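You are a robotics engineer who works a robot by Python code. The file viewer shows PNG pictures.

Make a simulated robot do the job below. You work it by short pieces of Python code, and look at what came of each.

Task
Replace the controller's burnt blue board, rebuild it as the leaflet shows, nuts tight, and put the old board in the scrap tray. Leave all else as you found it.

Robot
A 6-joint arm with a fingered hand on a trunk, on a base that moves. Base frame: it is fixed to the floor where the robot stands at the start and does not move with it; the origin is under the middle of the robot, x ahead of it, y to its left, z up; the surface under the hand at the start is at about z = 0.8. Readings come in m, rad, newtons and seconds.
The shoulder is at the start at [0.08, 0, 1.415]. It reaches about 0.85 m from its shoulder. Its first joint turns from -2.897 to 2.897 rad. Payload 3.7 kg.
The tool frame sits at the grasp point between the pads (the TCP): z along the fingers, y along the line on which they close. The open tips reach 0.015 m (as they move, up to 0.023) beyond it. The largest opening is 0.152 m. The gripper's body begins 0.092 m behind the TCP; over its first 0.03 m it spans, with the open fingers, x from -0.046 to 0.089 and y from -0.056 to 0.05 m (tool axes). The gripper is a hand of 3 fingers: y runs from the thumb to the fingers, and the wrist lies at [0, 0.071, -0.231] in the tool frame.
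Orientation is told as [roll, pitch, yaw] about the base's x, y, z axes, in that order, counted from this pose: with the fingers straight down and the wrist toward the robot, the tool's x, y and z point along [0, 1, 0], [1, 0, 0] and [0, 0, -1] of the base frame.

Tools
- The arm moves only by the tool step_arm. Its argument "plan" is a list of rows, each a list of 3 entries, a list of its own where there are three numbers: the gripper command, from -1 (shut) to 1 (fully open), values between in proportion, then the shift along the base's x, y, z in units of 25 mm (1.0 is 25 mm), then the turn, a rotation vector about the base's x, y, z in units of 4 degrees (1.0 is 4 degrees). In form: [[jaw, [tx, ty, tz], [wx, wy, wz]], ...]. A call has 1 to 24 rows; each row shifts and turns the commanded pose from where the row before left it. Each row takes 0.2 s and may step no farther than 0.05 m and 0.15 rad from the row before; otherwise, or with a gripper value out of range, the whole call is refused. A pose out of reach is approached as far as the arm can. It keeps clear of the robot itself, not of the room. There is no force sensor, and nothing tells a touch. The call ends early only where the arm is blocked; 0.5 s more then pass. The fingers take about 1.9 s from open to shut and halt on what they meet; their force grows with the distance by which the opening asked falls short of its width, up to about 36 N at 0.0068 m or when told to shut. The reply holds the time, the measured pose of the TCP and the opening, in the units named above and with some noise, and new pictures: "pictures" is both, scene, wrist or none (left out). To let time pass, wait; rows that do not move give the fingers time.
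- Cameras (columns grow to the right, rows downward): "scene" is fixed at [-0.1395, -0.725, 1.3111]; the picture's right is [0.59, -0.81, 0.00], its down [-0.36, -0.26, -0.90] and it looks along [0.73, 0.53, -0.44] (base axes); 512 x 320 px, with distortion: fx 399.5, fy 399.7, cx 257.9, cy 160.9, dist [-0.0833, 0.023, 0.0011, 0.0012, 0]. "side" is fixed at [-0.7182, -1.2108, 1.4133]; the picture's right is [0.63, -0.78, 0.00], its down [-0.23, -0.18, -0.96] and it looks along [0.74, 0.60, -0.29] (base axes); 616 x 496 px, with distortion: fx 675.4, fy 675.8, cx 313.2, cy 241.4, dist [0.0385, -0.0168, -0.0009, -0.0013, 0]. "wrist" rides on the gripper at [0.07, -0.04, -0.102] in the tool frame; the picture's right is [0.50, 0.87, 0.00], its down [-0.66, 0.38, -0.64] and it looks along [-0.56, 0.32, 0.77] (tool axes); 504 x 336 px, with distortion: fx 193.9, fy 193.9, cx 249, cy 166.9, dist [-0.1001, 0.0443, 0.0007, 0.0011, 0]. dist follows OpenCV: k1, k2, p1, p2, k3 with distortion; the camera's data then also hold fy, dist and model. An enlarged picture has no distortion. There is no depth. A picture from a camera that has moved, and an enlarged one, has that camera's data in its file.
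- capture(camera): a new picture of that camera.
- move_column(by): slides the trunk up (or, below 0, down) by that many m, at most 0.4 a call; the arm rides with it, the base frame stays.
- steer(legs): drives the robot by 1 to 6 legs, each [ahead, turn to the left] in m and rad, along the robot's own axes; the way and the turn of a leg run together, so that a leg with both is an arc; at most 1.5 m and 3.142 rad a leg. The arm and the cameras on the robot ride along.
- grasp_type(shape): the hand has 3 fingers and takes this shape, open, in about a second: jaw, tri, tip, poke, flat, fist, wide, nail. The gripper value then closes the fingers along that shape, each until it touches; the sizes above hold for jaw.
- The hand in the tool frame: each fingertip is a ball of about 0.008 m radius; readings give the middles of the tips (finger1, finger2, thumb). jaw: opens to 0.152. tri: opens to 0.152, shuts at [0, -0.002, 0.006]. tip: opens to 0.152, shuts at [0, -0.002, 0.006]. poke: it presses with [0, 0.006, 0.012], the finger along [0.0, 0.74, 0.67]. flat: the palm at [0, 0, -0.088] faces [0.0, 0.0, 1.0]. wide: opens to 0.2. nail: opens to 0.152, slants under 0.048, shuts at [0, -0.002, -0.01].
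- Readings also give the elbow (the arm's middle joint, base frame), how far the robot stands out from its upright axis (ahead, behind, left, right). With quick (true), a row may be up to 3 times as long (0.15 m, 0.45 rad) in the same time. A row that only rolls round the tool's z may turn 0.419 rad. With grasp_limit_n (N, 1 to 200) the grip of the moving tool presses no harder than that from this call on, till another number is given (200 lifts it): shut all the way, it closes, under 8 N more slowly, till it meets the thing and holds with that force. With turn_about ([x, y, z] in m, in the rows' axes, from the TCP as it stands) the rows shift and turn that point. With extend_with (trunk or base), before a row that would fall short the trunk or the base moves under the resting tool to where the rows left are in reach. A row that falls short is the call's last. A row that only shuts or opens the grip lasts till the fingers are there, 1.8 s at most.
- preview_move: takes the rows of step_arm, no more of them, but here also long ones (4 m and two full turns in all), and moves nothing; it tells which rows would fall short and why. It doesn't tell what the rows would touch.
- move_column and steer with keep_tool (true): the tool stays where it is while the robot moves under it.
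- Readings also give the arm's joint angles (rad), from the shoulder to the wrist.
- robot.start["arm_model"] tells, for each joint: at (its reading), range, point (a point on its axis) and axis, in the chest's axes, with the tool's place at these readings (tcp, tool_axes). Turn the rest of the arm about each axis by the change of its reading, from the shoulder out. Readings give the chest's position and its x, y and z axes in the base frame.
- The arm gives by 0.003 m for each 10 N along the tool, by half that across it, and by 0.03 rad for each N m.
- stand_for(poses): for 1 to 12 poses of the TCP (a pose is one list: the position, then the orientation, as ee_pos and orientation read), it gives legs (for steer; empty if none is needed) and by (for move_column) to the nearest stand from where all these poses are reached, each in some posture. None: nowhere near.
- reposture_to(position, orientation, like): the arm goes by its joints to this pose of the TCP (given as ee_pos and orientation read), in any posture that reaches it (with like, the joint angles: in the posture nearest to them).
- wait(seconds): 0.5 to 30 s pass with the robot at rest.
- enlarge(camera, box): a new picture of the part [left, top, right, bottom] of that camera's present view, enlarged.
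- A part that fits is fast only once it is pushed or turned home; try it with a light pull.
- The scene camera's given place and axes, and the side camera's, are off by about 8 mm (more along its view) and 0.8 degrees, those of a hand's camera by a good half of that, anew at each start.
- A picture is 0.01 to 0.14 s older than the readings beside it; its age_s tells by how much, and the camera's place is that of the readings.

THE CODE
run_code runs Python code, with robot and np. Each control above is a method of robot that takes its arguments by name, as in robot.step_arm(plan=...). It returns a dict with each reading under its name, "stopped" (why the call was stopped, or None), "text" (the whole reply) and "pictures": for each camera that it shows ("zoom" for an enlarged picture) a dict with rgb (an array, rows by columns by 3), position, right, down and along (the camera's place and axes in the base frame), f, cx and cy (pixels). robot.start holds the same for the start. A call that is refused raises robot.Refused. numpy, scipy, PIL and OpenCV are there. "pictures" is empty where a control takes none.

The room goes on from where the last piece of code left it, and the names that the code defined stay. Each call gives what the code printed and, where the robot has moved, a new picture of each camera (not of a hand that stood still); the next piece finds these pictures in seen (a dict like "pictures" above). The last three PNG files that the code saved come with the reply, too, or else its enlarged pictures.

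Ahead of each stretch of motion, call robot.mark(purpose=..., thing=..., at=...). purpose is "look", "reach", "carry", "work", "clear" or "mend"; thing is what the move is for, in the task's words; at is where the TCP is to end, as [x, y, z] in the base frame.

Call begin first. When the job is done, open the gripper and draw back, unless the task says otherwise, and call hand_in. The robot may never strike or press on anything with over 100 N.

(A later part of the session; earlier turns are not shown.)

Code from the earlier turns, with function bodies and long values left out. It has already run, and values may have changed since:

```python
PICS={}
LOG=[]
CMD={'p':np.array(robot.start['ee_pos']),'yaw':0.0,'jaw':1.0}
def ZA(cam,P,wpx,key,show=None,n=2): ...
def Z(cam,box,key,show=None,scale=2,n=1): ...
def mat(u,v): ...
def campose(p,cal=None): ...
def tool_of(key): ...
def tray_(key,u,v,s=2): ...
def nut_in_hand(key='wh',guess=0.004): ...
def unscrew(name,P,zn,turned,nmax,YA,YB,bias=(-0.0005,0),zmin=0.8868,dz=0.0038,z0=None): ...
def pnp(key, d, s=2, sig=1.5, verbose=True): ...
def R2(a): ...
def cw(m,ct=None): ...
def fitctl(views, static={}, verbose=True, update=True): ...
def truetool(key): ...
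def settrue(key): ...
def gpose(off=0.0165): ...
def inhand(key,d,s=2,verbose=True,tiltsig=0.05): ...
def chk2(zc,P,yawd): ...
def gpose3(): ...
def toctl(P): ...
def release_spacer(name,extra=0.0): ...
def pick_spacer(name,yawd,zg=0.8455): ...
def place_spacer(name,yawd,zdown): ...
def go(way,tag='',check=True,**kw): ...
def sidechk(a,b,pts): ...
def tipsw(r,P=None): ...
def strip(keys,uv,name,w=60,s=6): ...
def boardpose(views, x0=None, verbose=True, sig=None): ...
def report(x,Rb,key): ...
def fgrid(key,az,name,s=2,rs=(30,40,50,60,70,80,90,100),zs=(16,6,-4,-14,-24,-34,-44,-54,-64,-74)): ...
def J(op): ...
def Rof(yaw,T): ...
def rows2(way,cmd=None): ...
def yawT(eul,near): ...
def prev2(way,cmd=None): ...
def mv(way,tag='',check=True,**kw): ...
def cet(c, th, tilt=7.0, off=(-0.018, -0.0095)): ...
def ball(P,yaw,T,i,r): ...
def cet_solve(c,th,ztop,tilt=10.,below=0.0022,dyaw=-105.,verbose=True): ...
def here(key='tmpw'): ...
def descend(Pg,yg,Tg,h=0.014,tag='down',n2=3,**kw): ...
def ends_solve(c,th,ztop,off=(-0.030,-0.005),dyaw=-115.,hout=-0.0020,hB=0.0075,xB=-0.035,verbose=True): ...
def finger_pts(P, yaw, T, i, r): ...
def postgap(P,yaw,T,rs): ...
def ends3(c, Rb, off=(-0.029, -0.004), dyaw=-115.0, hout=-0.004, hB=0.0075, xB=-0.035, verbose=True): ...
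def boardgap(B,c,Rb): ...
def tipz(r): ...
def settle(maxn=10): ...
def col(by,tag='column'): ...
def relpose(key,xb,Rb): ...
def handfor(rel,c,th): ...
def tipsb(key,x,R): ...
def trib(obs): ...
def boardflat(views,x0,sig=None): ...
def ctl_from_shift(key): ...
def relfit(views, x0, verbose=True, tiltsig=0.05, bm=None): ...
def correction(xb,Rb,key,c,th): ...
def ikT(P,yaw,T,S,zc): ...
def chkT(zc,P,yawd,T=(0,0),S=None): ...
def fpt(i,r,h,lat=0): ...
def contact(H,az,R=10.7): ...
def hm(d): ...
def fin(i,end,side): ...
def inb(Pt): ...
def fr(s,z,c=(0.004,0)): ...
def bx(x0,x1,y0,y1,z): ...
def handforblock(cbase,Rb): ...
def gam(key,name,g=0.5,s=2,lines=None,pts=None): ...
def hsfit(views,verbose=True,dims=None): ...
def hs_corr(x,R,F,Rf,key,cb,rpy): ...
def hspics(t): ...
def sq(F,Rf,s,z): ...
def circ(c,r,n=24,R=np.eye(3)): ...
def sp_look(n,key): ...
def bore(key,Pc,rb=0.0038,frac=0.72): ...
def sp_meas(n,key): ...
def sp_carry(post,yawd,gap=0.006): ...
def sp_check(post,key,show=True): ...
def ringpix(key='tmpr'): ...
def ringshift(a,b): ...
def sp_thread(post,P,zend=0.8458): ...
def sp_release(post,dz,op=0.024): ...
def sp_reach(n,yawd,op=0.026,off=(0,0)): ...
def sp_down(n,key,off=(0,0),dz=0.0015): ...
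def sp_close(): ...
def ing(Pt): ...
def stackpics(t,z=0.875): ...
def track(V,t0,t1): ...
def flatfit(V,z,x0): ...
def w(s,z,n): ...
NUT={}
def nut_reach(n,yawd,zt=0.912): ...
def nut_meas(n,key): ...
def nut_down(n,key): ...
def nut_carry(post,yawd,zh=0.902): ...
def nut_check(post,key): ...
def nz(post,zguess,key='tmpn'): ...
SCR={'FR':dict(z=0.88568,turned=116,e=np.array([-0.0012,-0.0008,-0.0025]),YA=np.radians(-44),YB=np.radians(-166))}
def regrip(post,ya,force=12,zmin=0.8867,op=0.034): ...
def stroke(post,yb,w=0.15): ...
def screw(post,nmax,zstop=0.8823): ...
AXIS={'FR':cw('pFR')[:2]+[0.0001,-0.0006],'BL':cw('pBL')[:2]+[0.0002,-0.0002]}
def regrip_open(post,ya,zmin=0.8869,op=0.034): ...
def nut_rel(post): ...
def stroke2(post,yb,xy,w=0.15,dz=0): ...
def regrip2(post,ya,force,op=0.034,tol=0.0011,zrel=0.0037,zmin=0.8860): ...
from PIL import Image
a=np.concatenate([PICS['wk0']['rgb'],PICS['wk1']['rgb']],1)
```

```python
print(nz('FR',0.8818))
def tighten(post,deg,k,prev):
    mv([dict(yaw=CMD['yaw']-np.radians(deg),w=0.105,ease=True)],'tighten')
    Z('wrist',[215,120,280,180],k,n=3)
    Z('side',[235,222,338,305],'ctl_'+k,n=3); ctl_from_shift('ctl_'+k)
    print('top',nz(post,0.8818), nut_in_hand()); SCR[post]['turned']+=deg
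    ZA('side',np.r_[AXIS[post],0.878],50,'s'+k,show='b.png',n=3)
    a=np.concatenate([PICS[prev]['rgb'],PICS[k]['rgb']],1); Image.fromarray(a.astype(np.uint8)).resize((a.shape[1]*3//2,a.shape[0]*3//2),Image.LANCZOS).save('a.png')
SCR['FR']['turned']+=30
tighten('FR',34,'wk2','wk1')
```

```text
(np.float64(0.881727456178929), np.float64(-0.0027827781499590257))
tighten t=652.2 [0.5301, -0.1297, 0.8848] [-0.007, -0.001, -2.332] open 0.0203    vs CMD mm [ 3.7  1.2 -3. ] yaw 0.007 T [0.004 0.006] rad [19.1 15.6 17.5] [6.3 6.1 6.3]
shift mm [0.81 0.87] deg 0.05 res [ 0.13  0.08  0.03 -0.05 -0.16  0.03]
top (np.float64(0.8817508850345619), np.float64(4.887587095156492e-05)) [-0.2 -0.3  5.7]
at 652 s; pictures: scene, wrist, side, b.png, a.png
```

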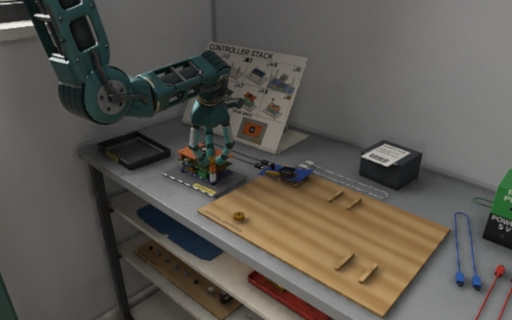

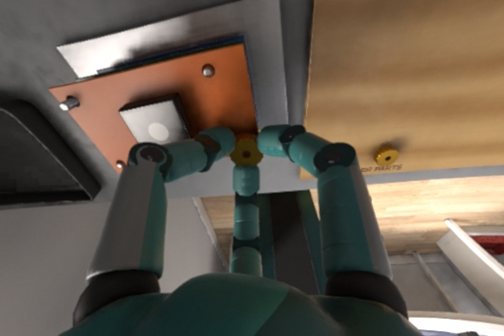

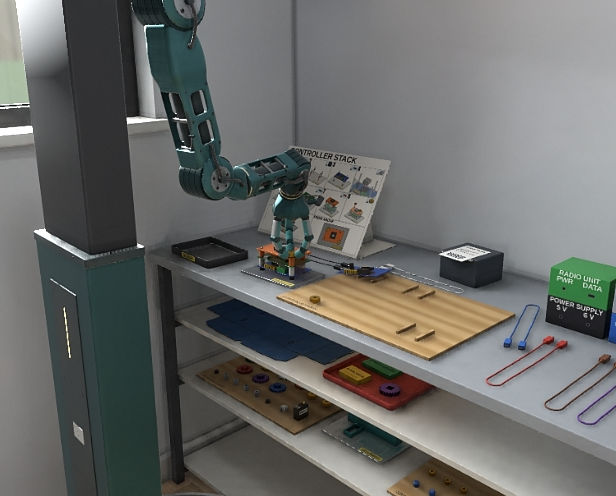

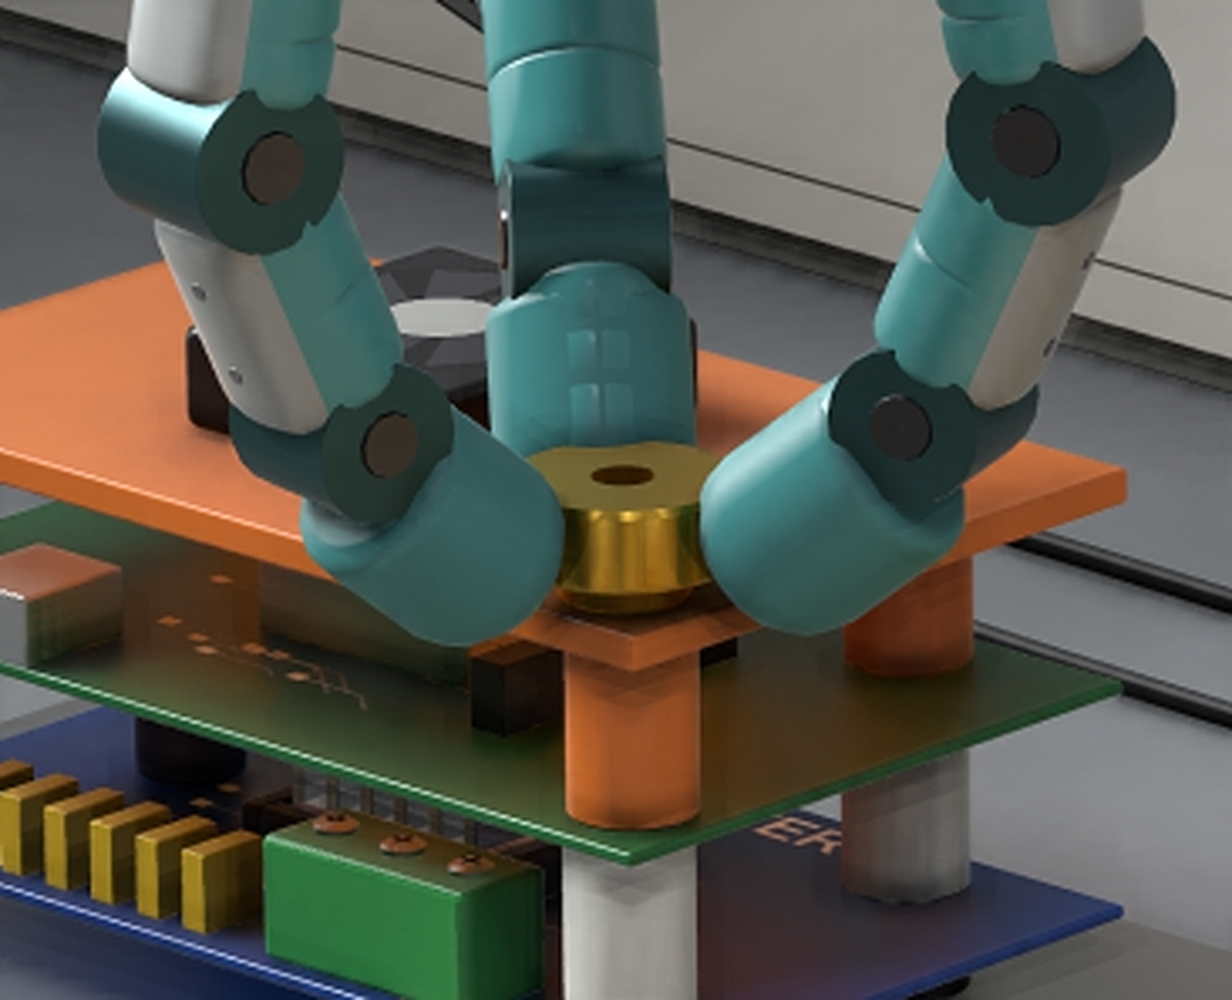

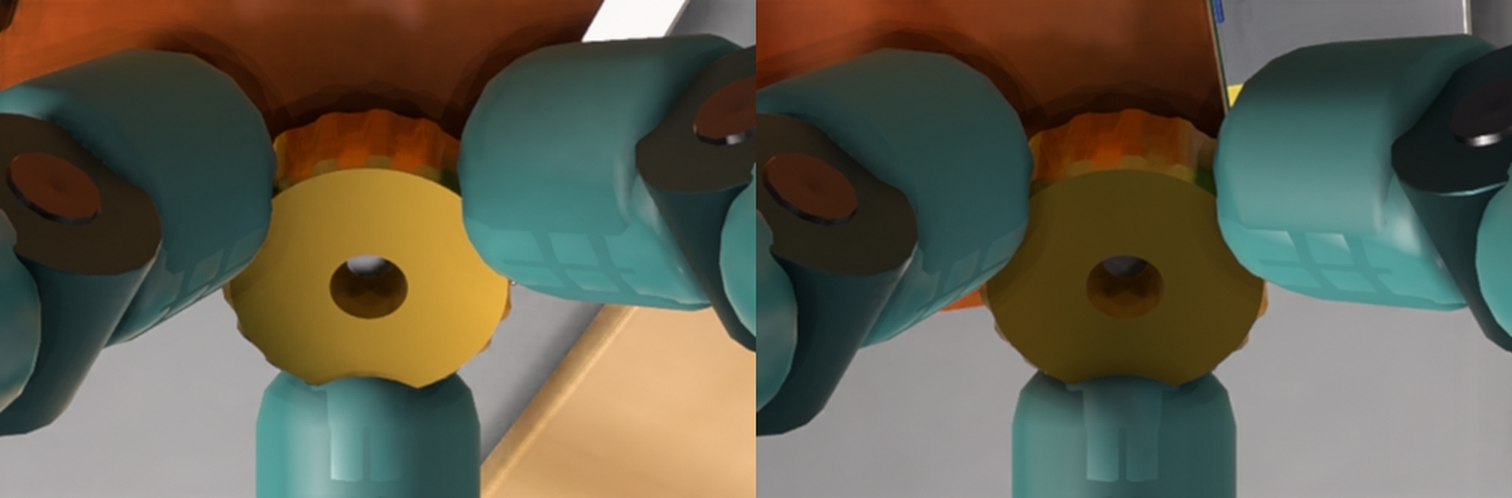

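```python
tighten('FR',32,'wk3','wk2')
```

```text
tighten t=654.1 [0.5304, -0.1296, 0.885] [-0.004, 0.001, -2.89] open 0.0199    vs CMD mm [ 4.   1.3 -2.8] yaw 0.007 T [0.004 0.   ] rad [19.1 16.8 17.5] [6.3 6.7 6.3]
shift mm [0.81 0.86] deg 0.05 res [ 0.13  0.08  0.03 -0.05 -0.16  0.03]
top (np.float64(0.8816570795787836), np.float64(8.870519240304197e-05)) [-0.2 -0.3  5.1]
at 654 s; pictures: scene, wrist, side, b.png, a.png
```

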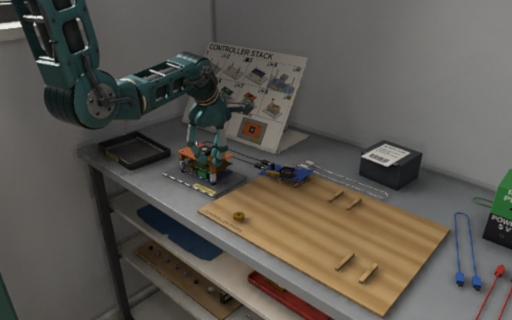

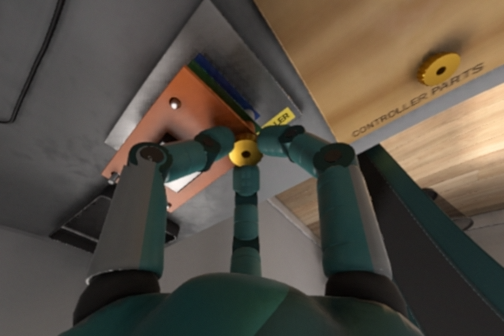

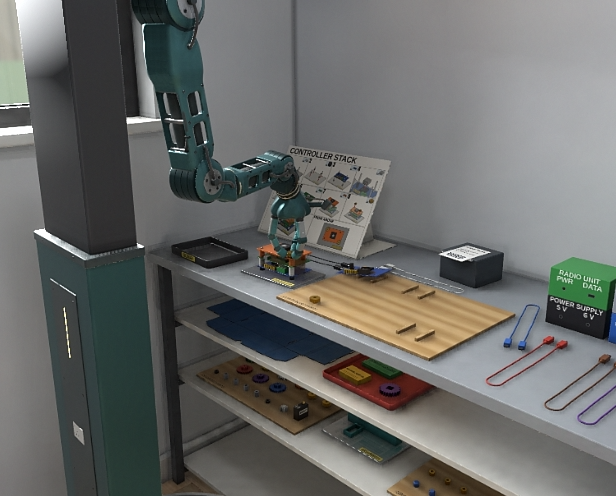

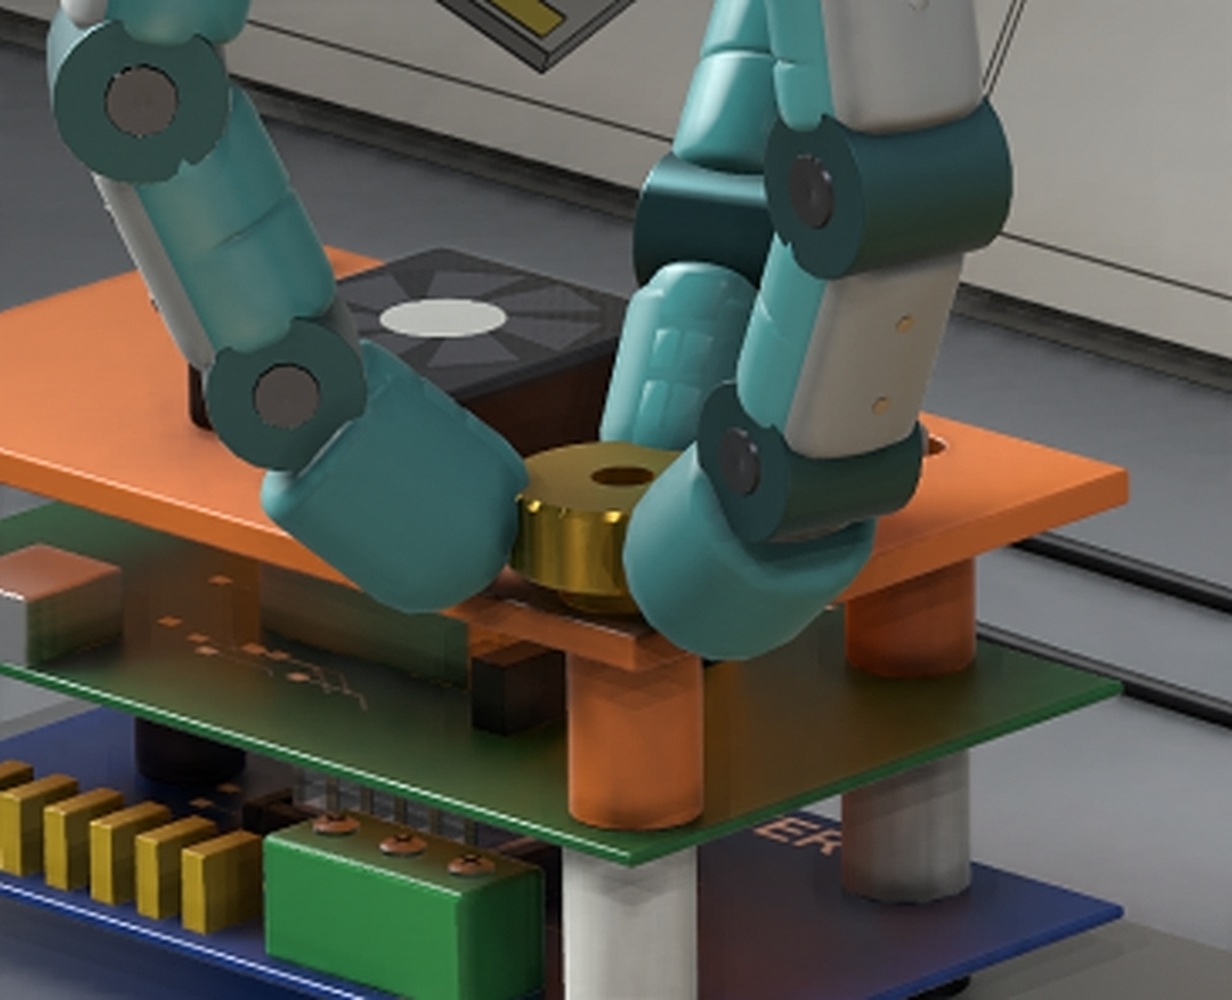

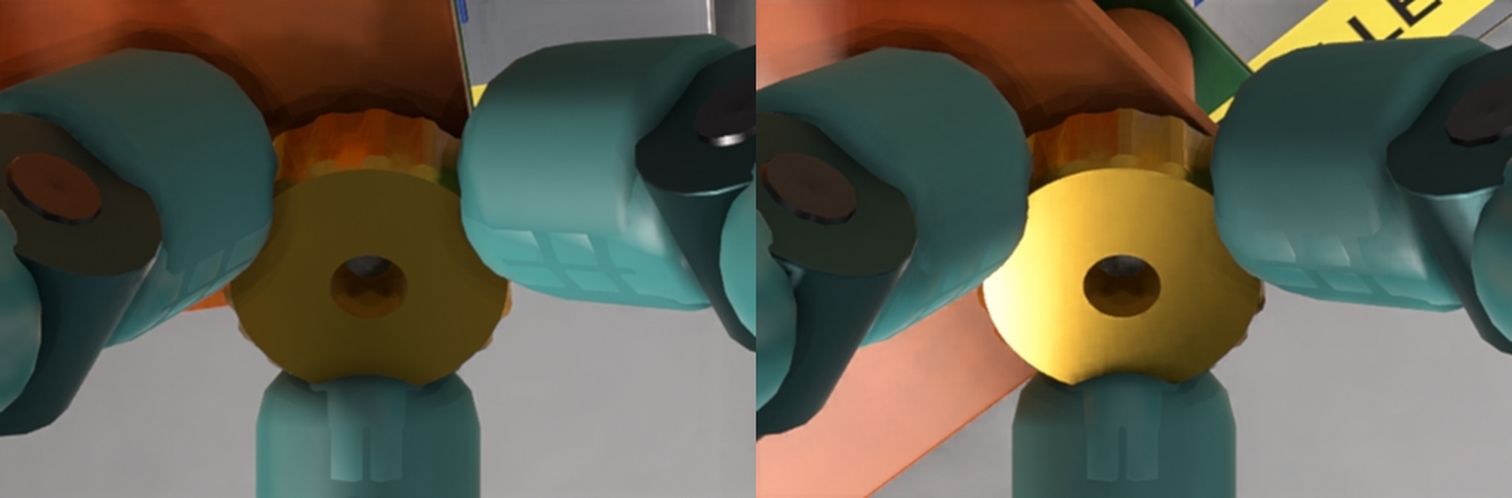

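```python
SCR['FR']['z']=0.88166
regrip2('FR',np.radians(-60),18)
Z('wrist',[215,120,280,180],'wk4',n=3)
tighten('FR',57,'wk5','wk4')
```

```text
back t=657.5 [0.5304, -0.1298, 0.8861] [0.002, 0.002, -1.045] open 0.0357    vs CMD mm [ 4.   1.1 -1.7] yaw 0.002 T [ 0.003 -0.001] rad [25.3 25.3 25.7] [5.6 5.9 6.7]
     TCP-nut (wrist) [0.5 0.7 4.5] in hand [-0.1 -0.1  3.3]
close t=659.0 [0.5308, -0.1297, 0.8858] [0.002, 0.002, -1.045] open 0.0232    vs CMD mm [ 4.4  1.2 -2. ] yaw 0.002 T [ 0.003 -0.001] rad [18.3 17.9 18. ] [6.3 5.2 4.9]
     in hand [-0.2 -0.4  2.6]
tighten t=661.6 [0.5304, -0.1302, 0.886] [-0.001, 0.003, -2.034] open 0.023    vs CMD mm [ 4.   0.7 -1.8] yaw 0.008 T [ 0.003 -0.   ] rad [17.  16.7 18. ] [4.4 4.6 4.9]
shift mm [0.77 0.85] deg 0.05 res [ 0.16  0.06  0.06 -0.05 -0.22  0.06]
top (np.float64(0.8815982435950838), np.float64(-1.2733767187882985e-05)) [-0.3 -0.6  4.3]
at 662 s; pictures: scene, wrist, side, b.png, a.png
```

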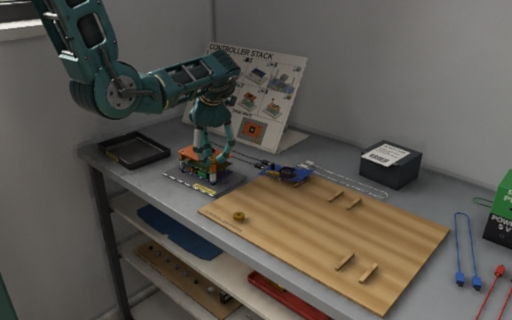

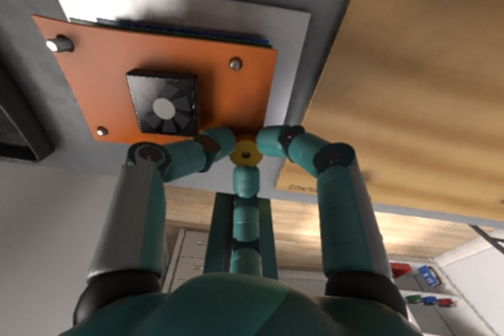

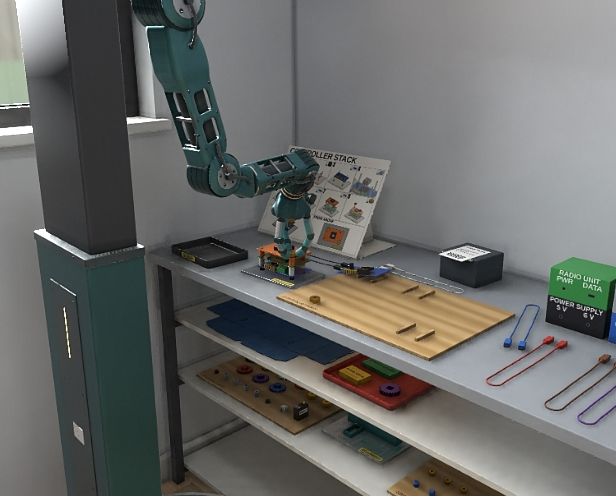

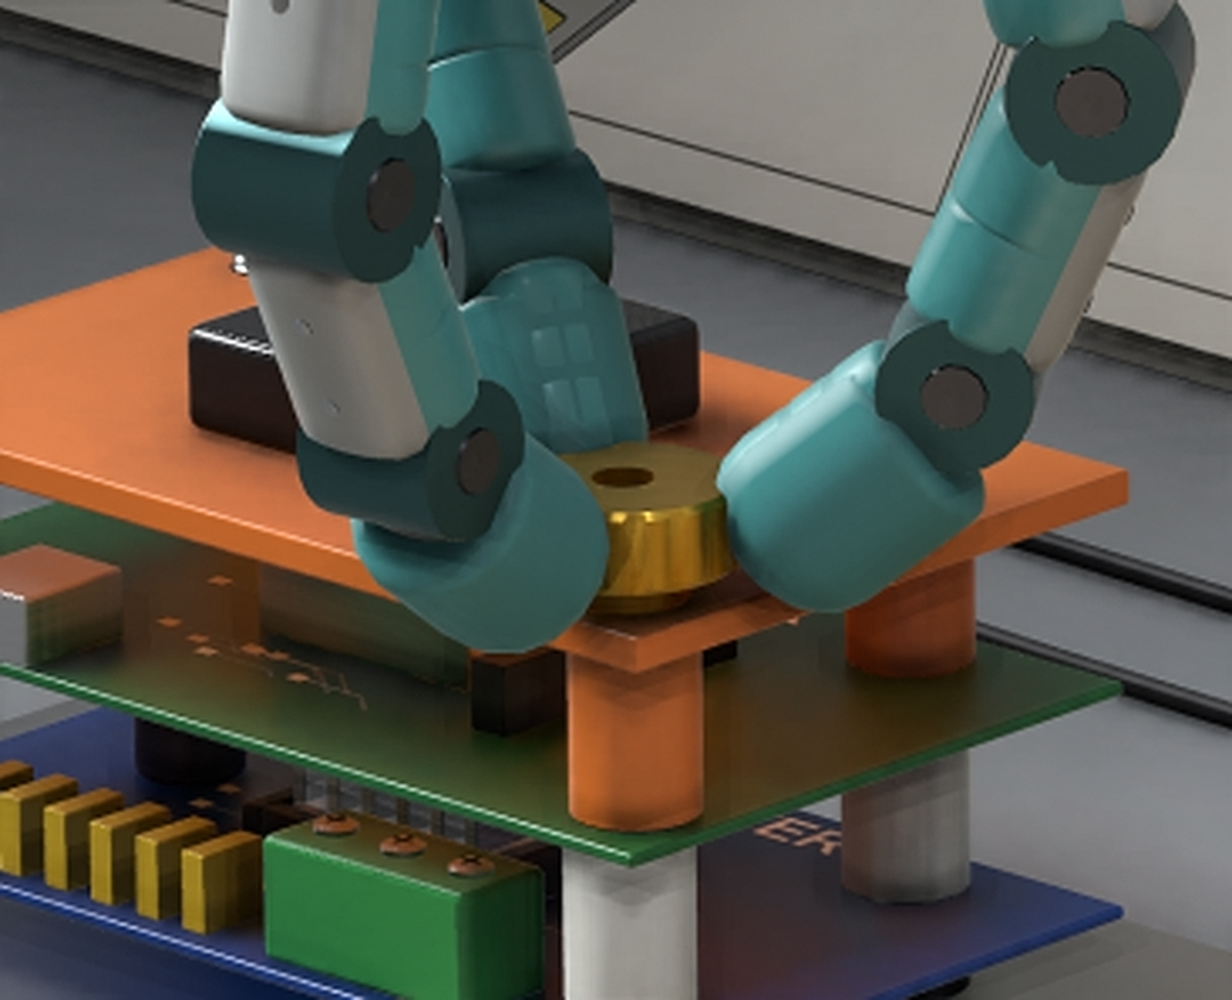

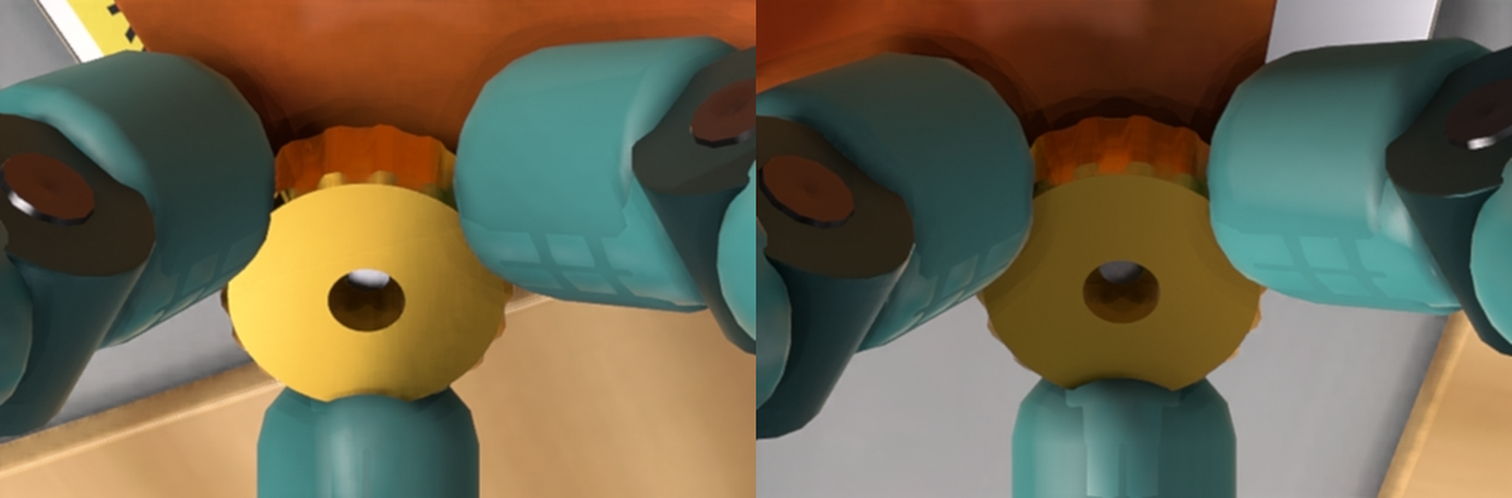

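```python
tighten('FR',30,'wk6','wk5')
```

```text
tighten t=663.3 [0.5302, -0.13, 0.8862] [0.004, 0.004, -2.545] open 0.023    vs CMD mm [ 3.8  0.9 -1.6] yaw 0.021 T [-0.001 -0.006] rad [17.8 16.7 18. ] [6.2 4.6 4.9]
shift mm [0.77 0.86] deg -0.08 res [ 0.11 -0.05  0.11 -0.02 -0.22  0.12]
top (np.float64(0.8814906803163601), np.float64(-7.344961225185483e-05)) [-0.3 -0.6  5.5]
at 663 s; pictures: scene, wrist, side, b.png, a.png
```

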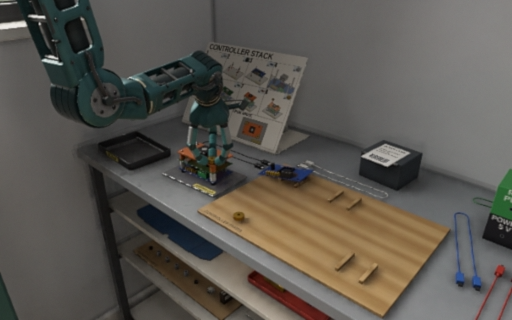

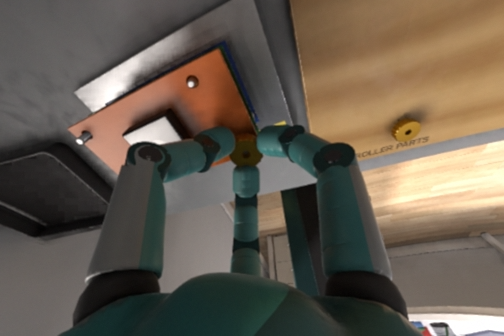

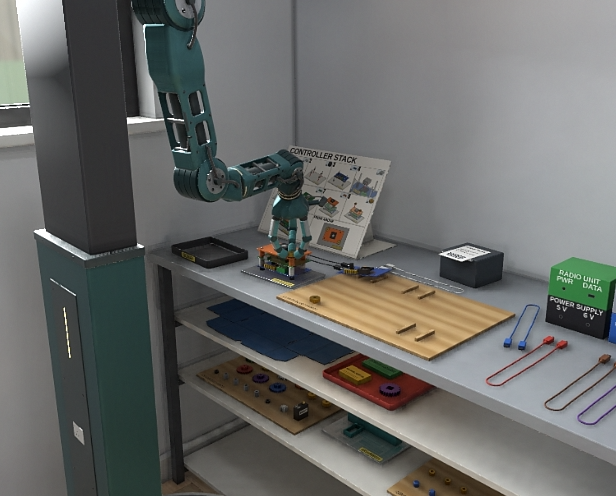

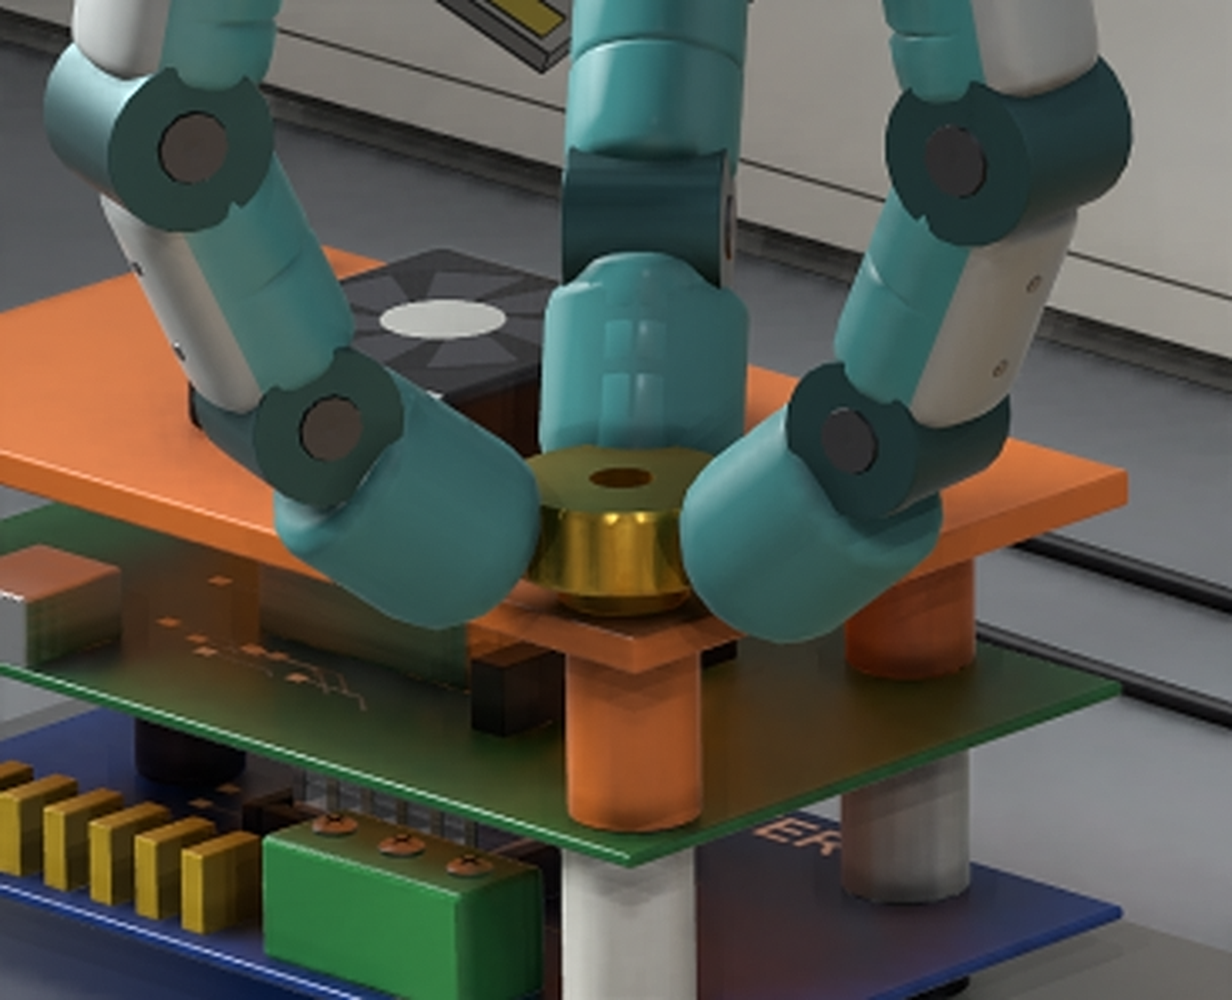

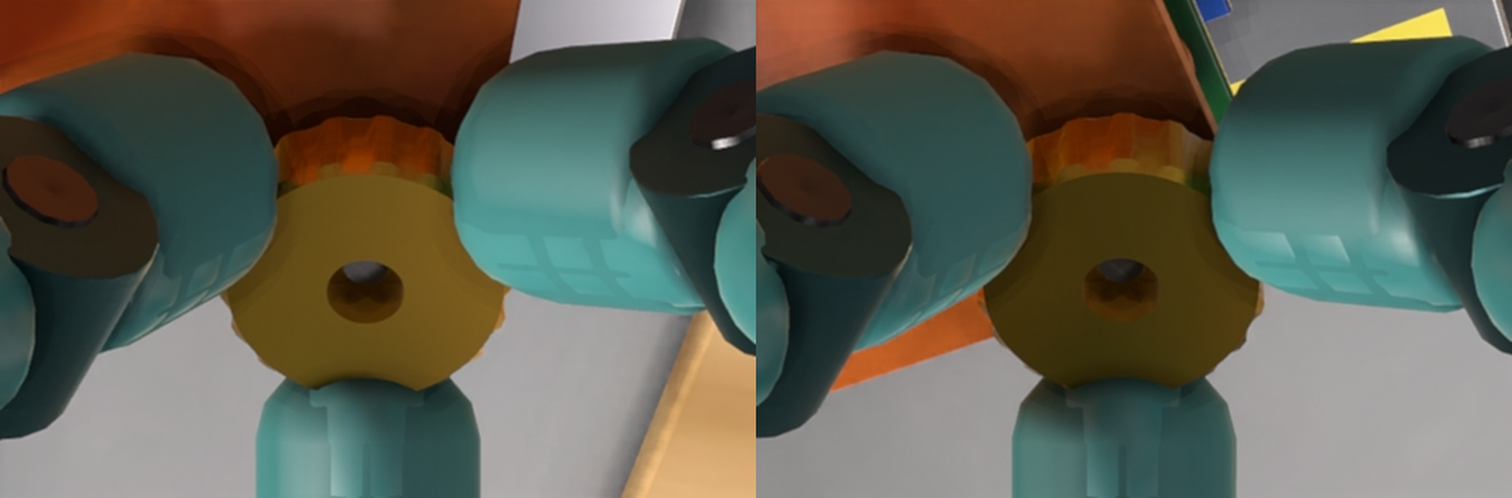

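```python
tighten('FR',6,'wk7','wk6')
```

```text
tighten t=664.0 [0.5289, -0.1305, 0.8857] [-0.002, 0.002, -2.656] open 0.0236    vs CMD mm [ 2.5  0.4 -2.1] yaw 0.014 T [ 0.003 -0.001] rad [17.9 16.5 19.1] [6.3 4.2 5.2]
shift mm [0.78 0.86] deg -0.08 res [ 0.12 -0.04  0.1  -0.01 -0.23  0.11]
top (np.float64(0.8814932913074326), np.float64(-6.182380747026659e-05)) [-0.7 -1.3  7.1]
at 664 s; pictures: scene, wrist, side, b.png, a.png
```

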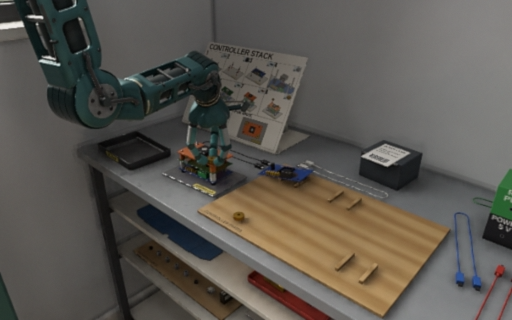

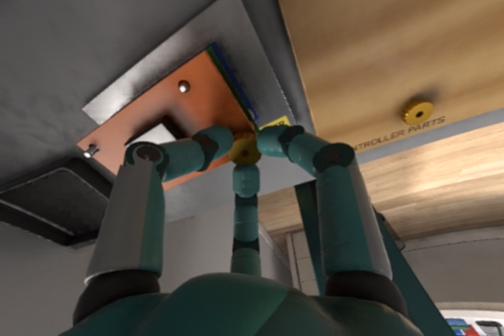

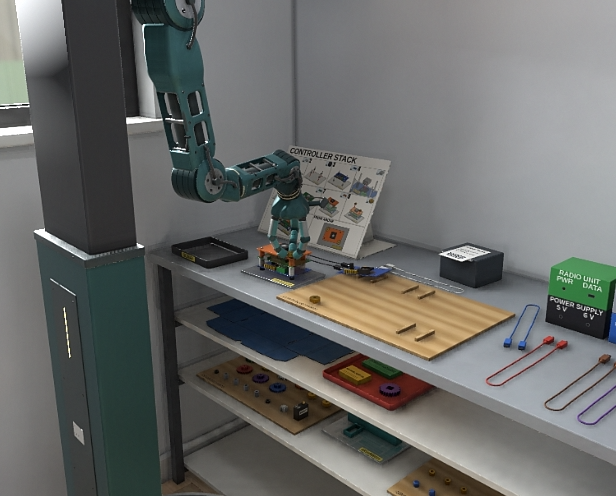

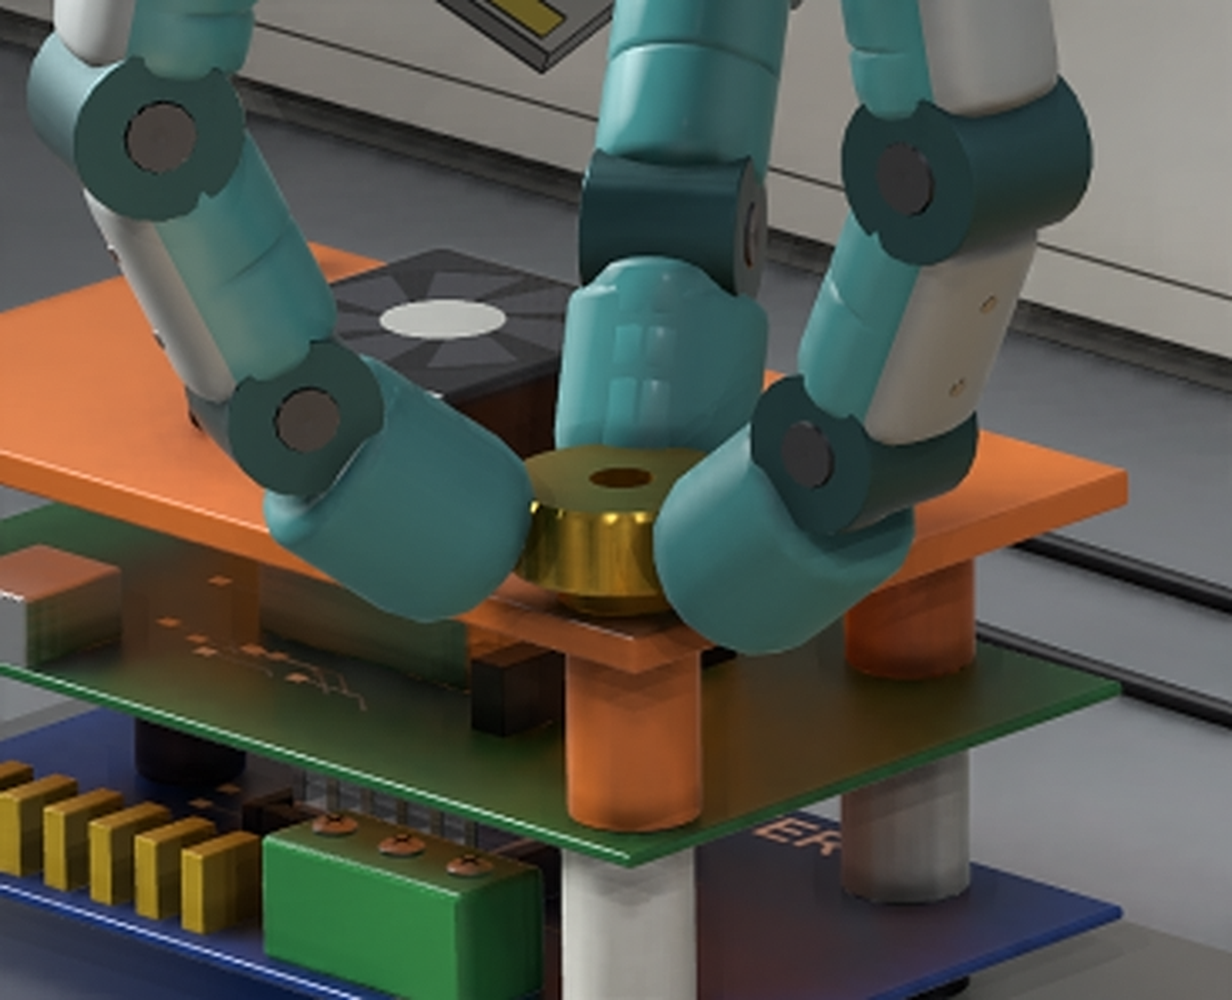

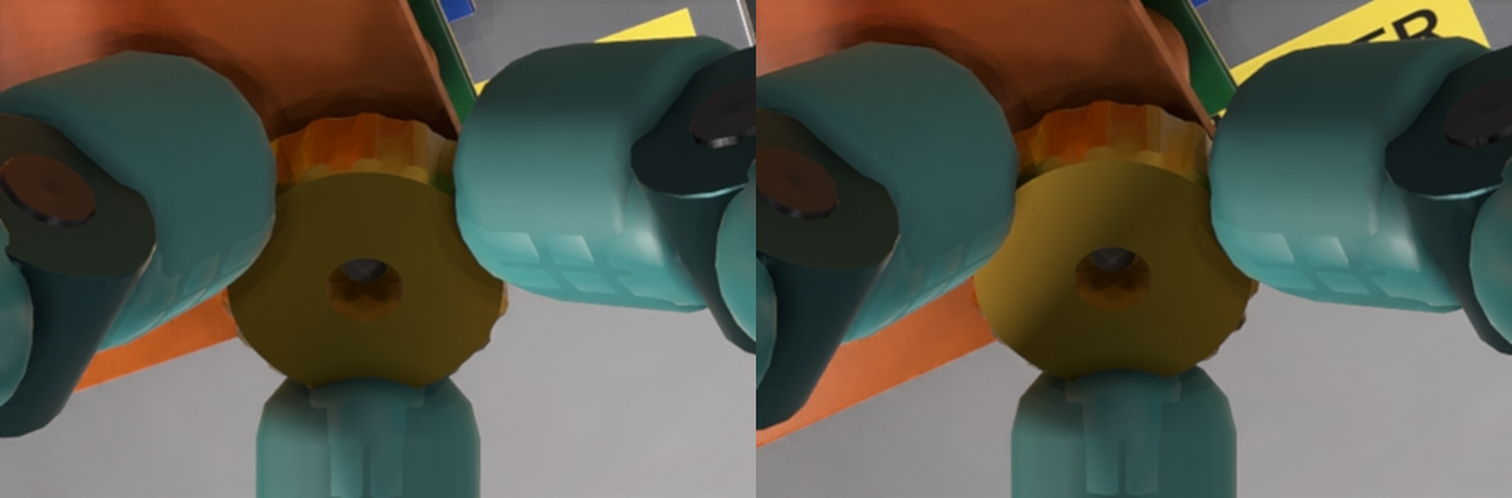

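```python
SCR['FR']['z']=0.88149
i0=[i for i,l in enumerate(LOG) if (l[0] if isinstance(l,(tuple,list)) else l.get('tag'))=='over nut']
print(type(LOG[-1]), LOG[-1] if not isinstance(LOG[-1],dict) else LOG[-1].keys(), i0)
```

```text
<class 'tuple'> ('tighten', {'stopped': None, 'text': "clock: 664.0\nee_pos: [0.5289, -0.1305, 0.8857]\norientation: [-0.002, 0.002, -2.656]\nopening: 0.0236\nshape: jaw\nfingertips: [[0.0152, 0.0095, 0.0063], [-0.0144, 0.008, 0.0042], [-0.0001, -0.0191, 0.0052]]\njoint angles: [-0.182, 0.047, 0.0, 1.602, 0.351, -1.035, 2.585]\nelbow: [0.2027, -0.1681, 1.1294]\njoints allow a turn about the tool's z of: [0.175, -1.92]\ntrunk travel left (down, up): [-0.829, 0.011]\nrobot x, y, heading: [0.0743, -0.1545, -0.172]\nstands out: [0.549, 0.268, 0.304, 0.304]\nchest position: [0.0716, -0.1539, 1.4701]\nchest axes: [[0.9857, -0.1682, 0.0002], [0.1682, 0.9857, -0.0004], [-0.0001, 0.0004, 1.0]]", 'clock': 664.0, 'ee_pos': [0.5289, -0.1305, 0.8857], 'orientation': [-0.002, 0.002, -2.656], 'opening': 0.0236, 'shape': 'jaw', 'fingertips': [[0.0152, 0.0095, 0.0063], [-0.0144, 0.008, 0.0042], [-0.0001, -0.0191, 0.0052]], 'joint angles': [-0.182, 0.047, 0.0, 1.602, 0.351, -1.035, 2.585], 'elbow': [0.2027, -0.1681, 1.1294], "joints allow a turn about the tool's z of": [0.175, -1.92], 'trunk travel left (down, up)': [-0.829, 0.011], 'robot x, y, heading': [0.0743, -0.1545, -0.172], 'stands out': [0.549, 0.268, 0.304, 0.304], 'chest position': [0.0716, -0.1539, 1.4701], 'chest axes': [[0.9857, -0.1682, 0.0002], [0.1682, 0.9857, -0.0004], [-0.0001, 0.0004, 1.0]]}) [250]
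at 664 s; pictures: none, as the robot has not moved
```

```python
for t,r in LOG[247:266]: print(t,r['clock'],r['ee_pos'],r['orientation'],r['opening'],r['chest position'][2],r['fingertips'])
for zc in [1.36,1.38,1.40,1.42,1.44,1.47]:
    print(zc,[chkT(zc,NUT['n2']+[0,0,0.0036],y) for y in (-150,-125,-100,-70,-40)])
for zc in [1.38,1.39,1.40,1.409,1.42,1.43,1.45,1.47]:
    print(zc,[chkT(zc,np.r_[AXIS['BL'],0.886],y) for y in (-15,-21,-30,-80,-140,-146,-152)])
```

```text
lower 539.0 [0.5612, -0.0739, 0.8844] [0.004, -0.003, -2.679] 0.0467 1.3915 [[0.0243, 0.0148, 0.0054], [-0.0258, 0.0146, 0.0057], [0.0, -0.0302, 0.0058]]
let go 540.4 [0.5619, -0.073, 0.8839] [0.004, -0.003, -2.679] 0.056 1.3915 [[0.0311, 0.0174, 0.0053], [-0.0304, 0.0183, 0.0058], [-0.0003, -0.0359, 0.0056]]
up 541.5 [0.5613, -0.0738, 0.9139] [0.004, -0.004, -2.679] 0.0567 1.4199 [[0.0311, 0.0174, 0.0053], [-0.0304, 0.0183, 0.0058], [-0.0003, -0.0359, 0.0056]]
over nut 543.9 [0.452, -0.2128, 0.8439] [0.003, 0.005, -1.749] 0.0351 1.42 [[0.0221, 0.013, 0.0065], [-0.0231, 0.0125, 0.0057], [0.0004, -0.0265, 0.0064]]
down 545.0 [0.4503, -0.2132, 0.826] [0.003, 0.003, -1.749] 0.0351 1.4199 [[0.0221, 0.013, 0.0065], [-0.0231, 0.0125, 0.0057], [0.0004, -0.0265, 0.0064]]
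close 546.6 [0.4513, -0.2125, 0.8234] [0.003, 0.003, -1.751] 0.0185 1.4206 [[0.0168, 0.0102, 0.0055], [-0.0155, 0.0086, 0.0058], [0.0003, -0.0176, 0.0059]]
lift 547.9 [0.4525, -0.214, 0.8815] [0.003, 0.003, -1.751] 0.0188 1.4798 [[0.0168, 0.0102, 0.0055], [-0.0155, 0.0086, 0.0058], [0.0003, -0.0176, 0.0059]]
over thread 550.1 [0.5298, -0.1321, 0.8971] [-0.005, 0.0, -0.876] 0.0185 1.4798 [[0.0168, 0.0102, 0.0055], [-0.0155, 0.0086, 0.0058], [0.0003, -0.0176, 0.0059]]
onto thread 551.0 [0.5292, -0.1322, 0.888] [0.001, 0.0, -0.873] 0.019 1.4698 [[0.0168, 0.0102, 0.0055], [-0.015, 0.0081, 0.0069], [0.0003, -0.0176, 0.0059]]
stroke 554.5 [0.5305, -0.1309, 0.8882] [-0.002, 0.006, -2.895] 0.0196 1.47 [[0.016, 0.0095, 0.0067], [-0.0158, 0.0087, 0.0063], [0.0003, -0.0176, 0.0059]]
regrip 558.8 [0.5306, -0.1319, 0.8884] [0.003, 0.001, -0.77] 0.0206 1.4694 [[0.016, 0.0095, 0.0067], [-0.0157, 0.0089, 0.0057], [-0.0001, -0.0179, 0.0058]]
stroke 562.5 [0.5296, -0.1308, 0.8873] [-0.001, 0.001, -2.899] 0.0214 1.4701 [[0.016, 0.0095, 0.0067], [-0.0157, 0.0089, 0.0057], [0.0, -0.0178, 0.0054]]
regrip 566.6 [0.5297, -0.131, 0.8871] [0.003, 0.004, -0.771] 0.0214 1.468 [[0.016, 0.0095, 0.0067], [-0.0162, 0.0082, 0.006], [0.0, -0.0178, 0.0054]]
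stroke 570.5 [0.5301, -0.1308, 0.887] [-0.001, 0.001, -2.903] 0.0212 1.4681 [[0.016, 0.0095, 0.0067], [-0.0143, 0.0086, 0.0058], [0.0, -0.0178, 0.0054]]
regrip 574.9 [0.531, -0.1317, 0.8889] [0.002, 0.001, -0.768] 0.0194 1.468 [[0.0151, 0.0088, 0.0056], [-0.0162, 0.0095, 0.0061], [-0.001, -0.0182, 0.0054]]
stroke 578.5 [0.5311, -0.1322, 0.8888] [-0.002, 0.001, -2.899] 0.0197 1.468 [[0.0151, 0.0088, 0.0056], [-0.0162, 0.0095, 0.0061], [-0.0002, -0.0171, 0.0059]]
regrip 582.5 [0.531, -0.1318, 0.8888] [-0.001, 0.001, -0.767] 0.0208 1.468 [[0.0151, 0.0088, 0.0056], [-0.0162, 0.0095, 0.0061], [-0.0005, -0.0177, 0.0068]]
stroke 586.2 [0.5313, -0.1318, 0.8875] [-0.002, 0.002, -2.895] 0.0207 1.4683 [[0.0151, 0.0088, 0.0056], [-0.0164, 0.0086, 0.005], [0.0, -0.0168, 0.0053]]
regrip 590.3 [0.5318, -0.13, 0.8883] [-0.001, 0.0, -0.768] 0.0229 1.47 [[0.0141, 0.0078, 0.0056], [-0.0164, 0.0099, 0.0059], [-0.0003, -0.0183, 0.0055]]
1.36 ['ok(m0.52 el1.91 err0.0)', 'ok(m0.25 el1.82 err0.0)', 'NO(m-0.01 el1.71 err0.0)', 'NO(m-0.26 el1.60 err0.0)', 'NO(m-0.42 el1.52 err0.0)']
1.38 ['ok(m0.58 el1.84 err0.0)', 'ok(m0.31 el1.75 err0.0)', 'ok(m0.05 el1.64 err0.0)', 'NO(m-0.20 el1.53 err0.0)', 'NO(m-0.35 el1.45 err0.0)']
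1.4 ['ok(m0.64 el1.77 err0.0)', 'ok(m0.36 el1.68 err0.0)', 'ok(m0.11 el1.57 err0.0)', 'NO(m-0.13 el1.45 err0.0)', 'NO(m-0.28 el1.37 err0.0)']
1.42 ['ok(m0.70 el1.69 err0.0)', 'ok(m0.42 el1.60 err0.0)', 'ok(m0.17 el1.49 err0.0)', 'NO(m-0.06 el1.36 err0.0)', 'NO(m-0.20 el1.28 err0.0)']
1.44 ['ok(m0.76 el1.61 err0.0)', 'ok(m0.48 el1.51 err0.0)', 'ok(m0.23 el1.40 err0.0)', 'NO(m0.01 el1.27 err0.0)', 'NO(m-0.12 el1.18 err0.0)']
1.47 ['ok(m0.86 el1.47 err0.0)', 'ok(m0.57 el1.37 err0.0)', 'ok(m0.33 el1.25 err0.0)', 'ok(m0.13 el1.11 err0.0)', 'NO(m0.02 el1.01 err0.0)']
1.38 ['NO(m-0.11 el0.73 err0.0)', 'NO(m-0.10 el0.77 err0.0)', 'NO(m-0.07 el0.85 err0.0)', 'ok(m0.28 el1.25 err0.0)', 'ok(m0.31 el1.57 err0.0)', 'ok(m0.19 el1.58 err0.0)', 'ok(m0.07 el1.59 err0.0)']
1.39 ['NO(m-0.06 el0.66 err0.0)', 'NO(m-0.05 el0.71 err0.0)', 'NO(m-0.03 el0.79 err0.0)', 'ok(m0.31 el1.22 err0.0)', 'ok(m0.32 el1.53 err0.0)', 'ok(m0.20 el1.55 err0.0)', 'ok(m0.07 el1.56 err0.0)']
1.4 ['NO(m-0.01 el0.58 err0.0)', 'NO(m-0.00 el0.64 err0.0)', 'NO(m0.02 el0.73 err0.0)', 'ok(m0.34 el1.18 err0.0)', 'ok(m0.33 el1.50 err0.0)', 'ok(m0.21 el1.52 err0.0)', 'ok(m0.08 el1.52 err0.0)']
1.409 ['ok(m0.06 el0.48 err0.0)', 'ok(m0.05 el0.56 err0.0)', 'ok(m0.06 el0.67 err0.0)', 'ok(m0.36 el1.15 err0.0)', 'ok(m0.34 el1.47 err0.0)', 'ok(m0.21 el1.49 err0.0)', 'ok(m0.08 el1.49 err0.0)']
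1.42 ['NO(m0.20 el0.24 err0.7)', 'ok(m0.14 el0.42 err0.0)', 'ok(m0.12 el0.57 err0.0)', 'ok(m0.40 el1.10 err0.0)', 'ok(m0.36 el1.43 err0.0)', 'ok(m0.23 el1.45 err0.0)', 'ok(m0.09 el1.46 err0.0)']
1.43 ['NO(m0.20 el0.24 err4.7)', 'NO(m0.20 el0.24 err2.1)', 'ok(m0.20 el0.44 err0.0)', 'ok(m0.43 el1.05 err0.0)', 'ok(m0.37 el1.40 err0.0)', 'ok(m0.24 el1.41 err0.0)', 'ok(m0.10 el1.42 err0.0)']
1.45 ['NO(m0.20 el0.24 err13.1)', 'NO(m0.20 el0.24 err10.5)', 'NO(m0.20 el0.24 err5.9)', 'ok(m0.50 el0.95 err0.0)', 'ok(m0.40 el1.32 err0.0)', 'ok(m0.26 el1.33 err0.0)', 'ok(m0.11 el1.34 err0.0)']
1.47 ['NO(m0.20 el0.24 err21.8)', 'NO(m0.20 el0.24 err19.3)', 'NO(m0.20 el0.24 err14.8)', 'ok(m0.57 el0.82 err0.0)', 'ok(m0.43 el1.23 err0.0)', 'ok(m0.28 el1.24 err0.0)', 'ok(m0.13 el1.25 err0.0)']
at 664 s; pictures: none, as the robot has not moved
```

```python
Pg=NUT['n2']+[0,0,0.0037]; yg=np.radians(-112)
robot.mark(purpose='clear',thing='the tightened front right nut',at=[0.531,-0.130,0.905])
c=CMD['p'].copy()
mv([dict(jaw=J(0.036),n=2),dict(z=c[2]+0.008,n=1),dict(z=c[2]+0.019,n=1)],'let go+up')
robot.mark(purpose='reach',thing='the second brass nut on the mat',at=Pg.tolist())
p0=CMD['p'].copy(); y0=CMD['yaw']
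def w(s,z,n): return dict(p=[*(p0[:2]+s*(Pg[:2]-p0[:2])),z],yaw=y0+s*(yg-y0),T=[0,0],n=n)
mv([w(0.08,0.914,1),w(0.82,0.916,4),w(0.95,0.916,1),w(1,0.916,1)],'over nut2')
col(-0.068)
print(nut_meas('n2','n2a0'))
```

```text
let go+up t=666.1 [0.5288, -0.1303, 0.9037] [-0.002, 0.003, -2.661] open 0.0359    vs CMD mm [ 2.4  0.6 -3.1] yaw 0.009 T [ 0.003 -0.002] rad [25.5 26.1 26.1] [5.9 5.8 6.6]
over nut2 t=668.0 [0.4463, -0.2768, 0.9134] [0.003, 0.001, -1.95] open 0.0359    vs CMD mm [ 2.6  0.  -2.6] yaw 0.005 T [-0.    -0.003] rad [25.5 26.1 26.1] [5.9 5.8 6.6]
column t=669.3 [0.4467, -0.2758, 0.8466] [0.003, -0.001, -1.95] open 0.0359    vs CMD mm [ 3.   1.  -1.4] chest 1.4032 rad [25.5 26.1 26.1] [5.9 5.8 6.6]
   vs NUT [0.2 2.  0. ] TCP-nut top [ 2.1 -1.2 25.5]
(array([ 0.4439, -0.2749,  0.8209]), array([ 0.4459, -0.2761,  0.8464]))
at 669 s; pictures: scene, wrist, side, c.png
```

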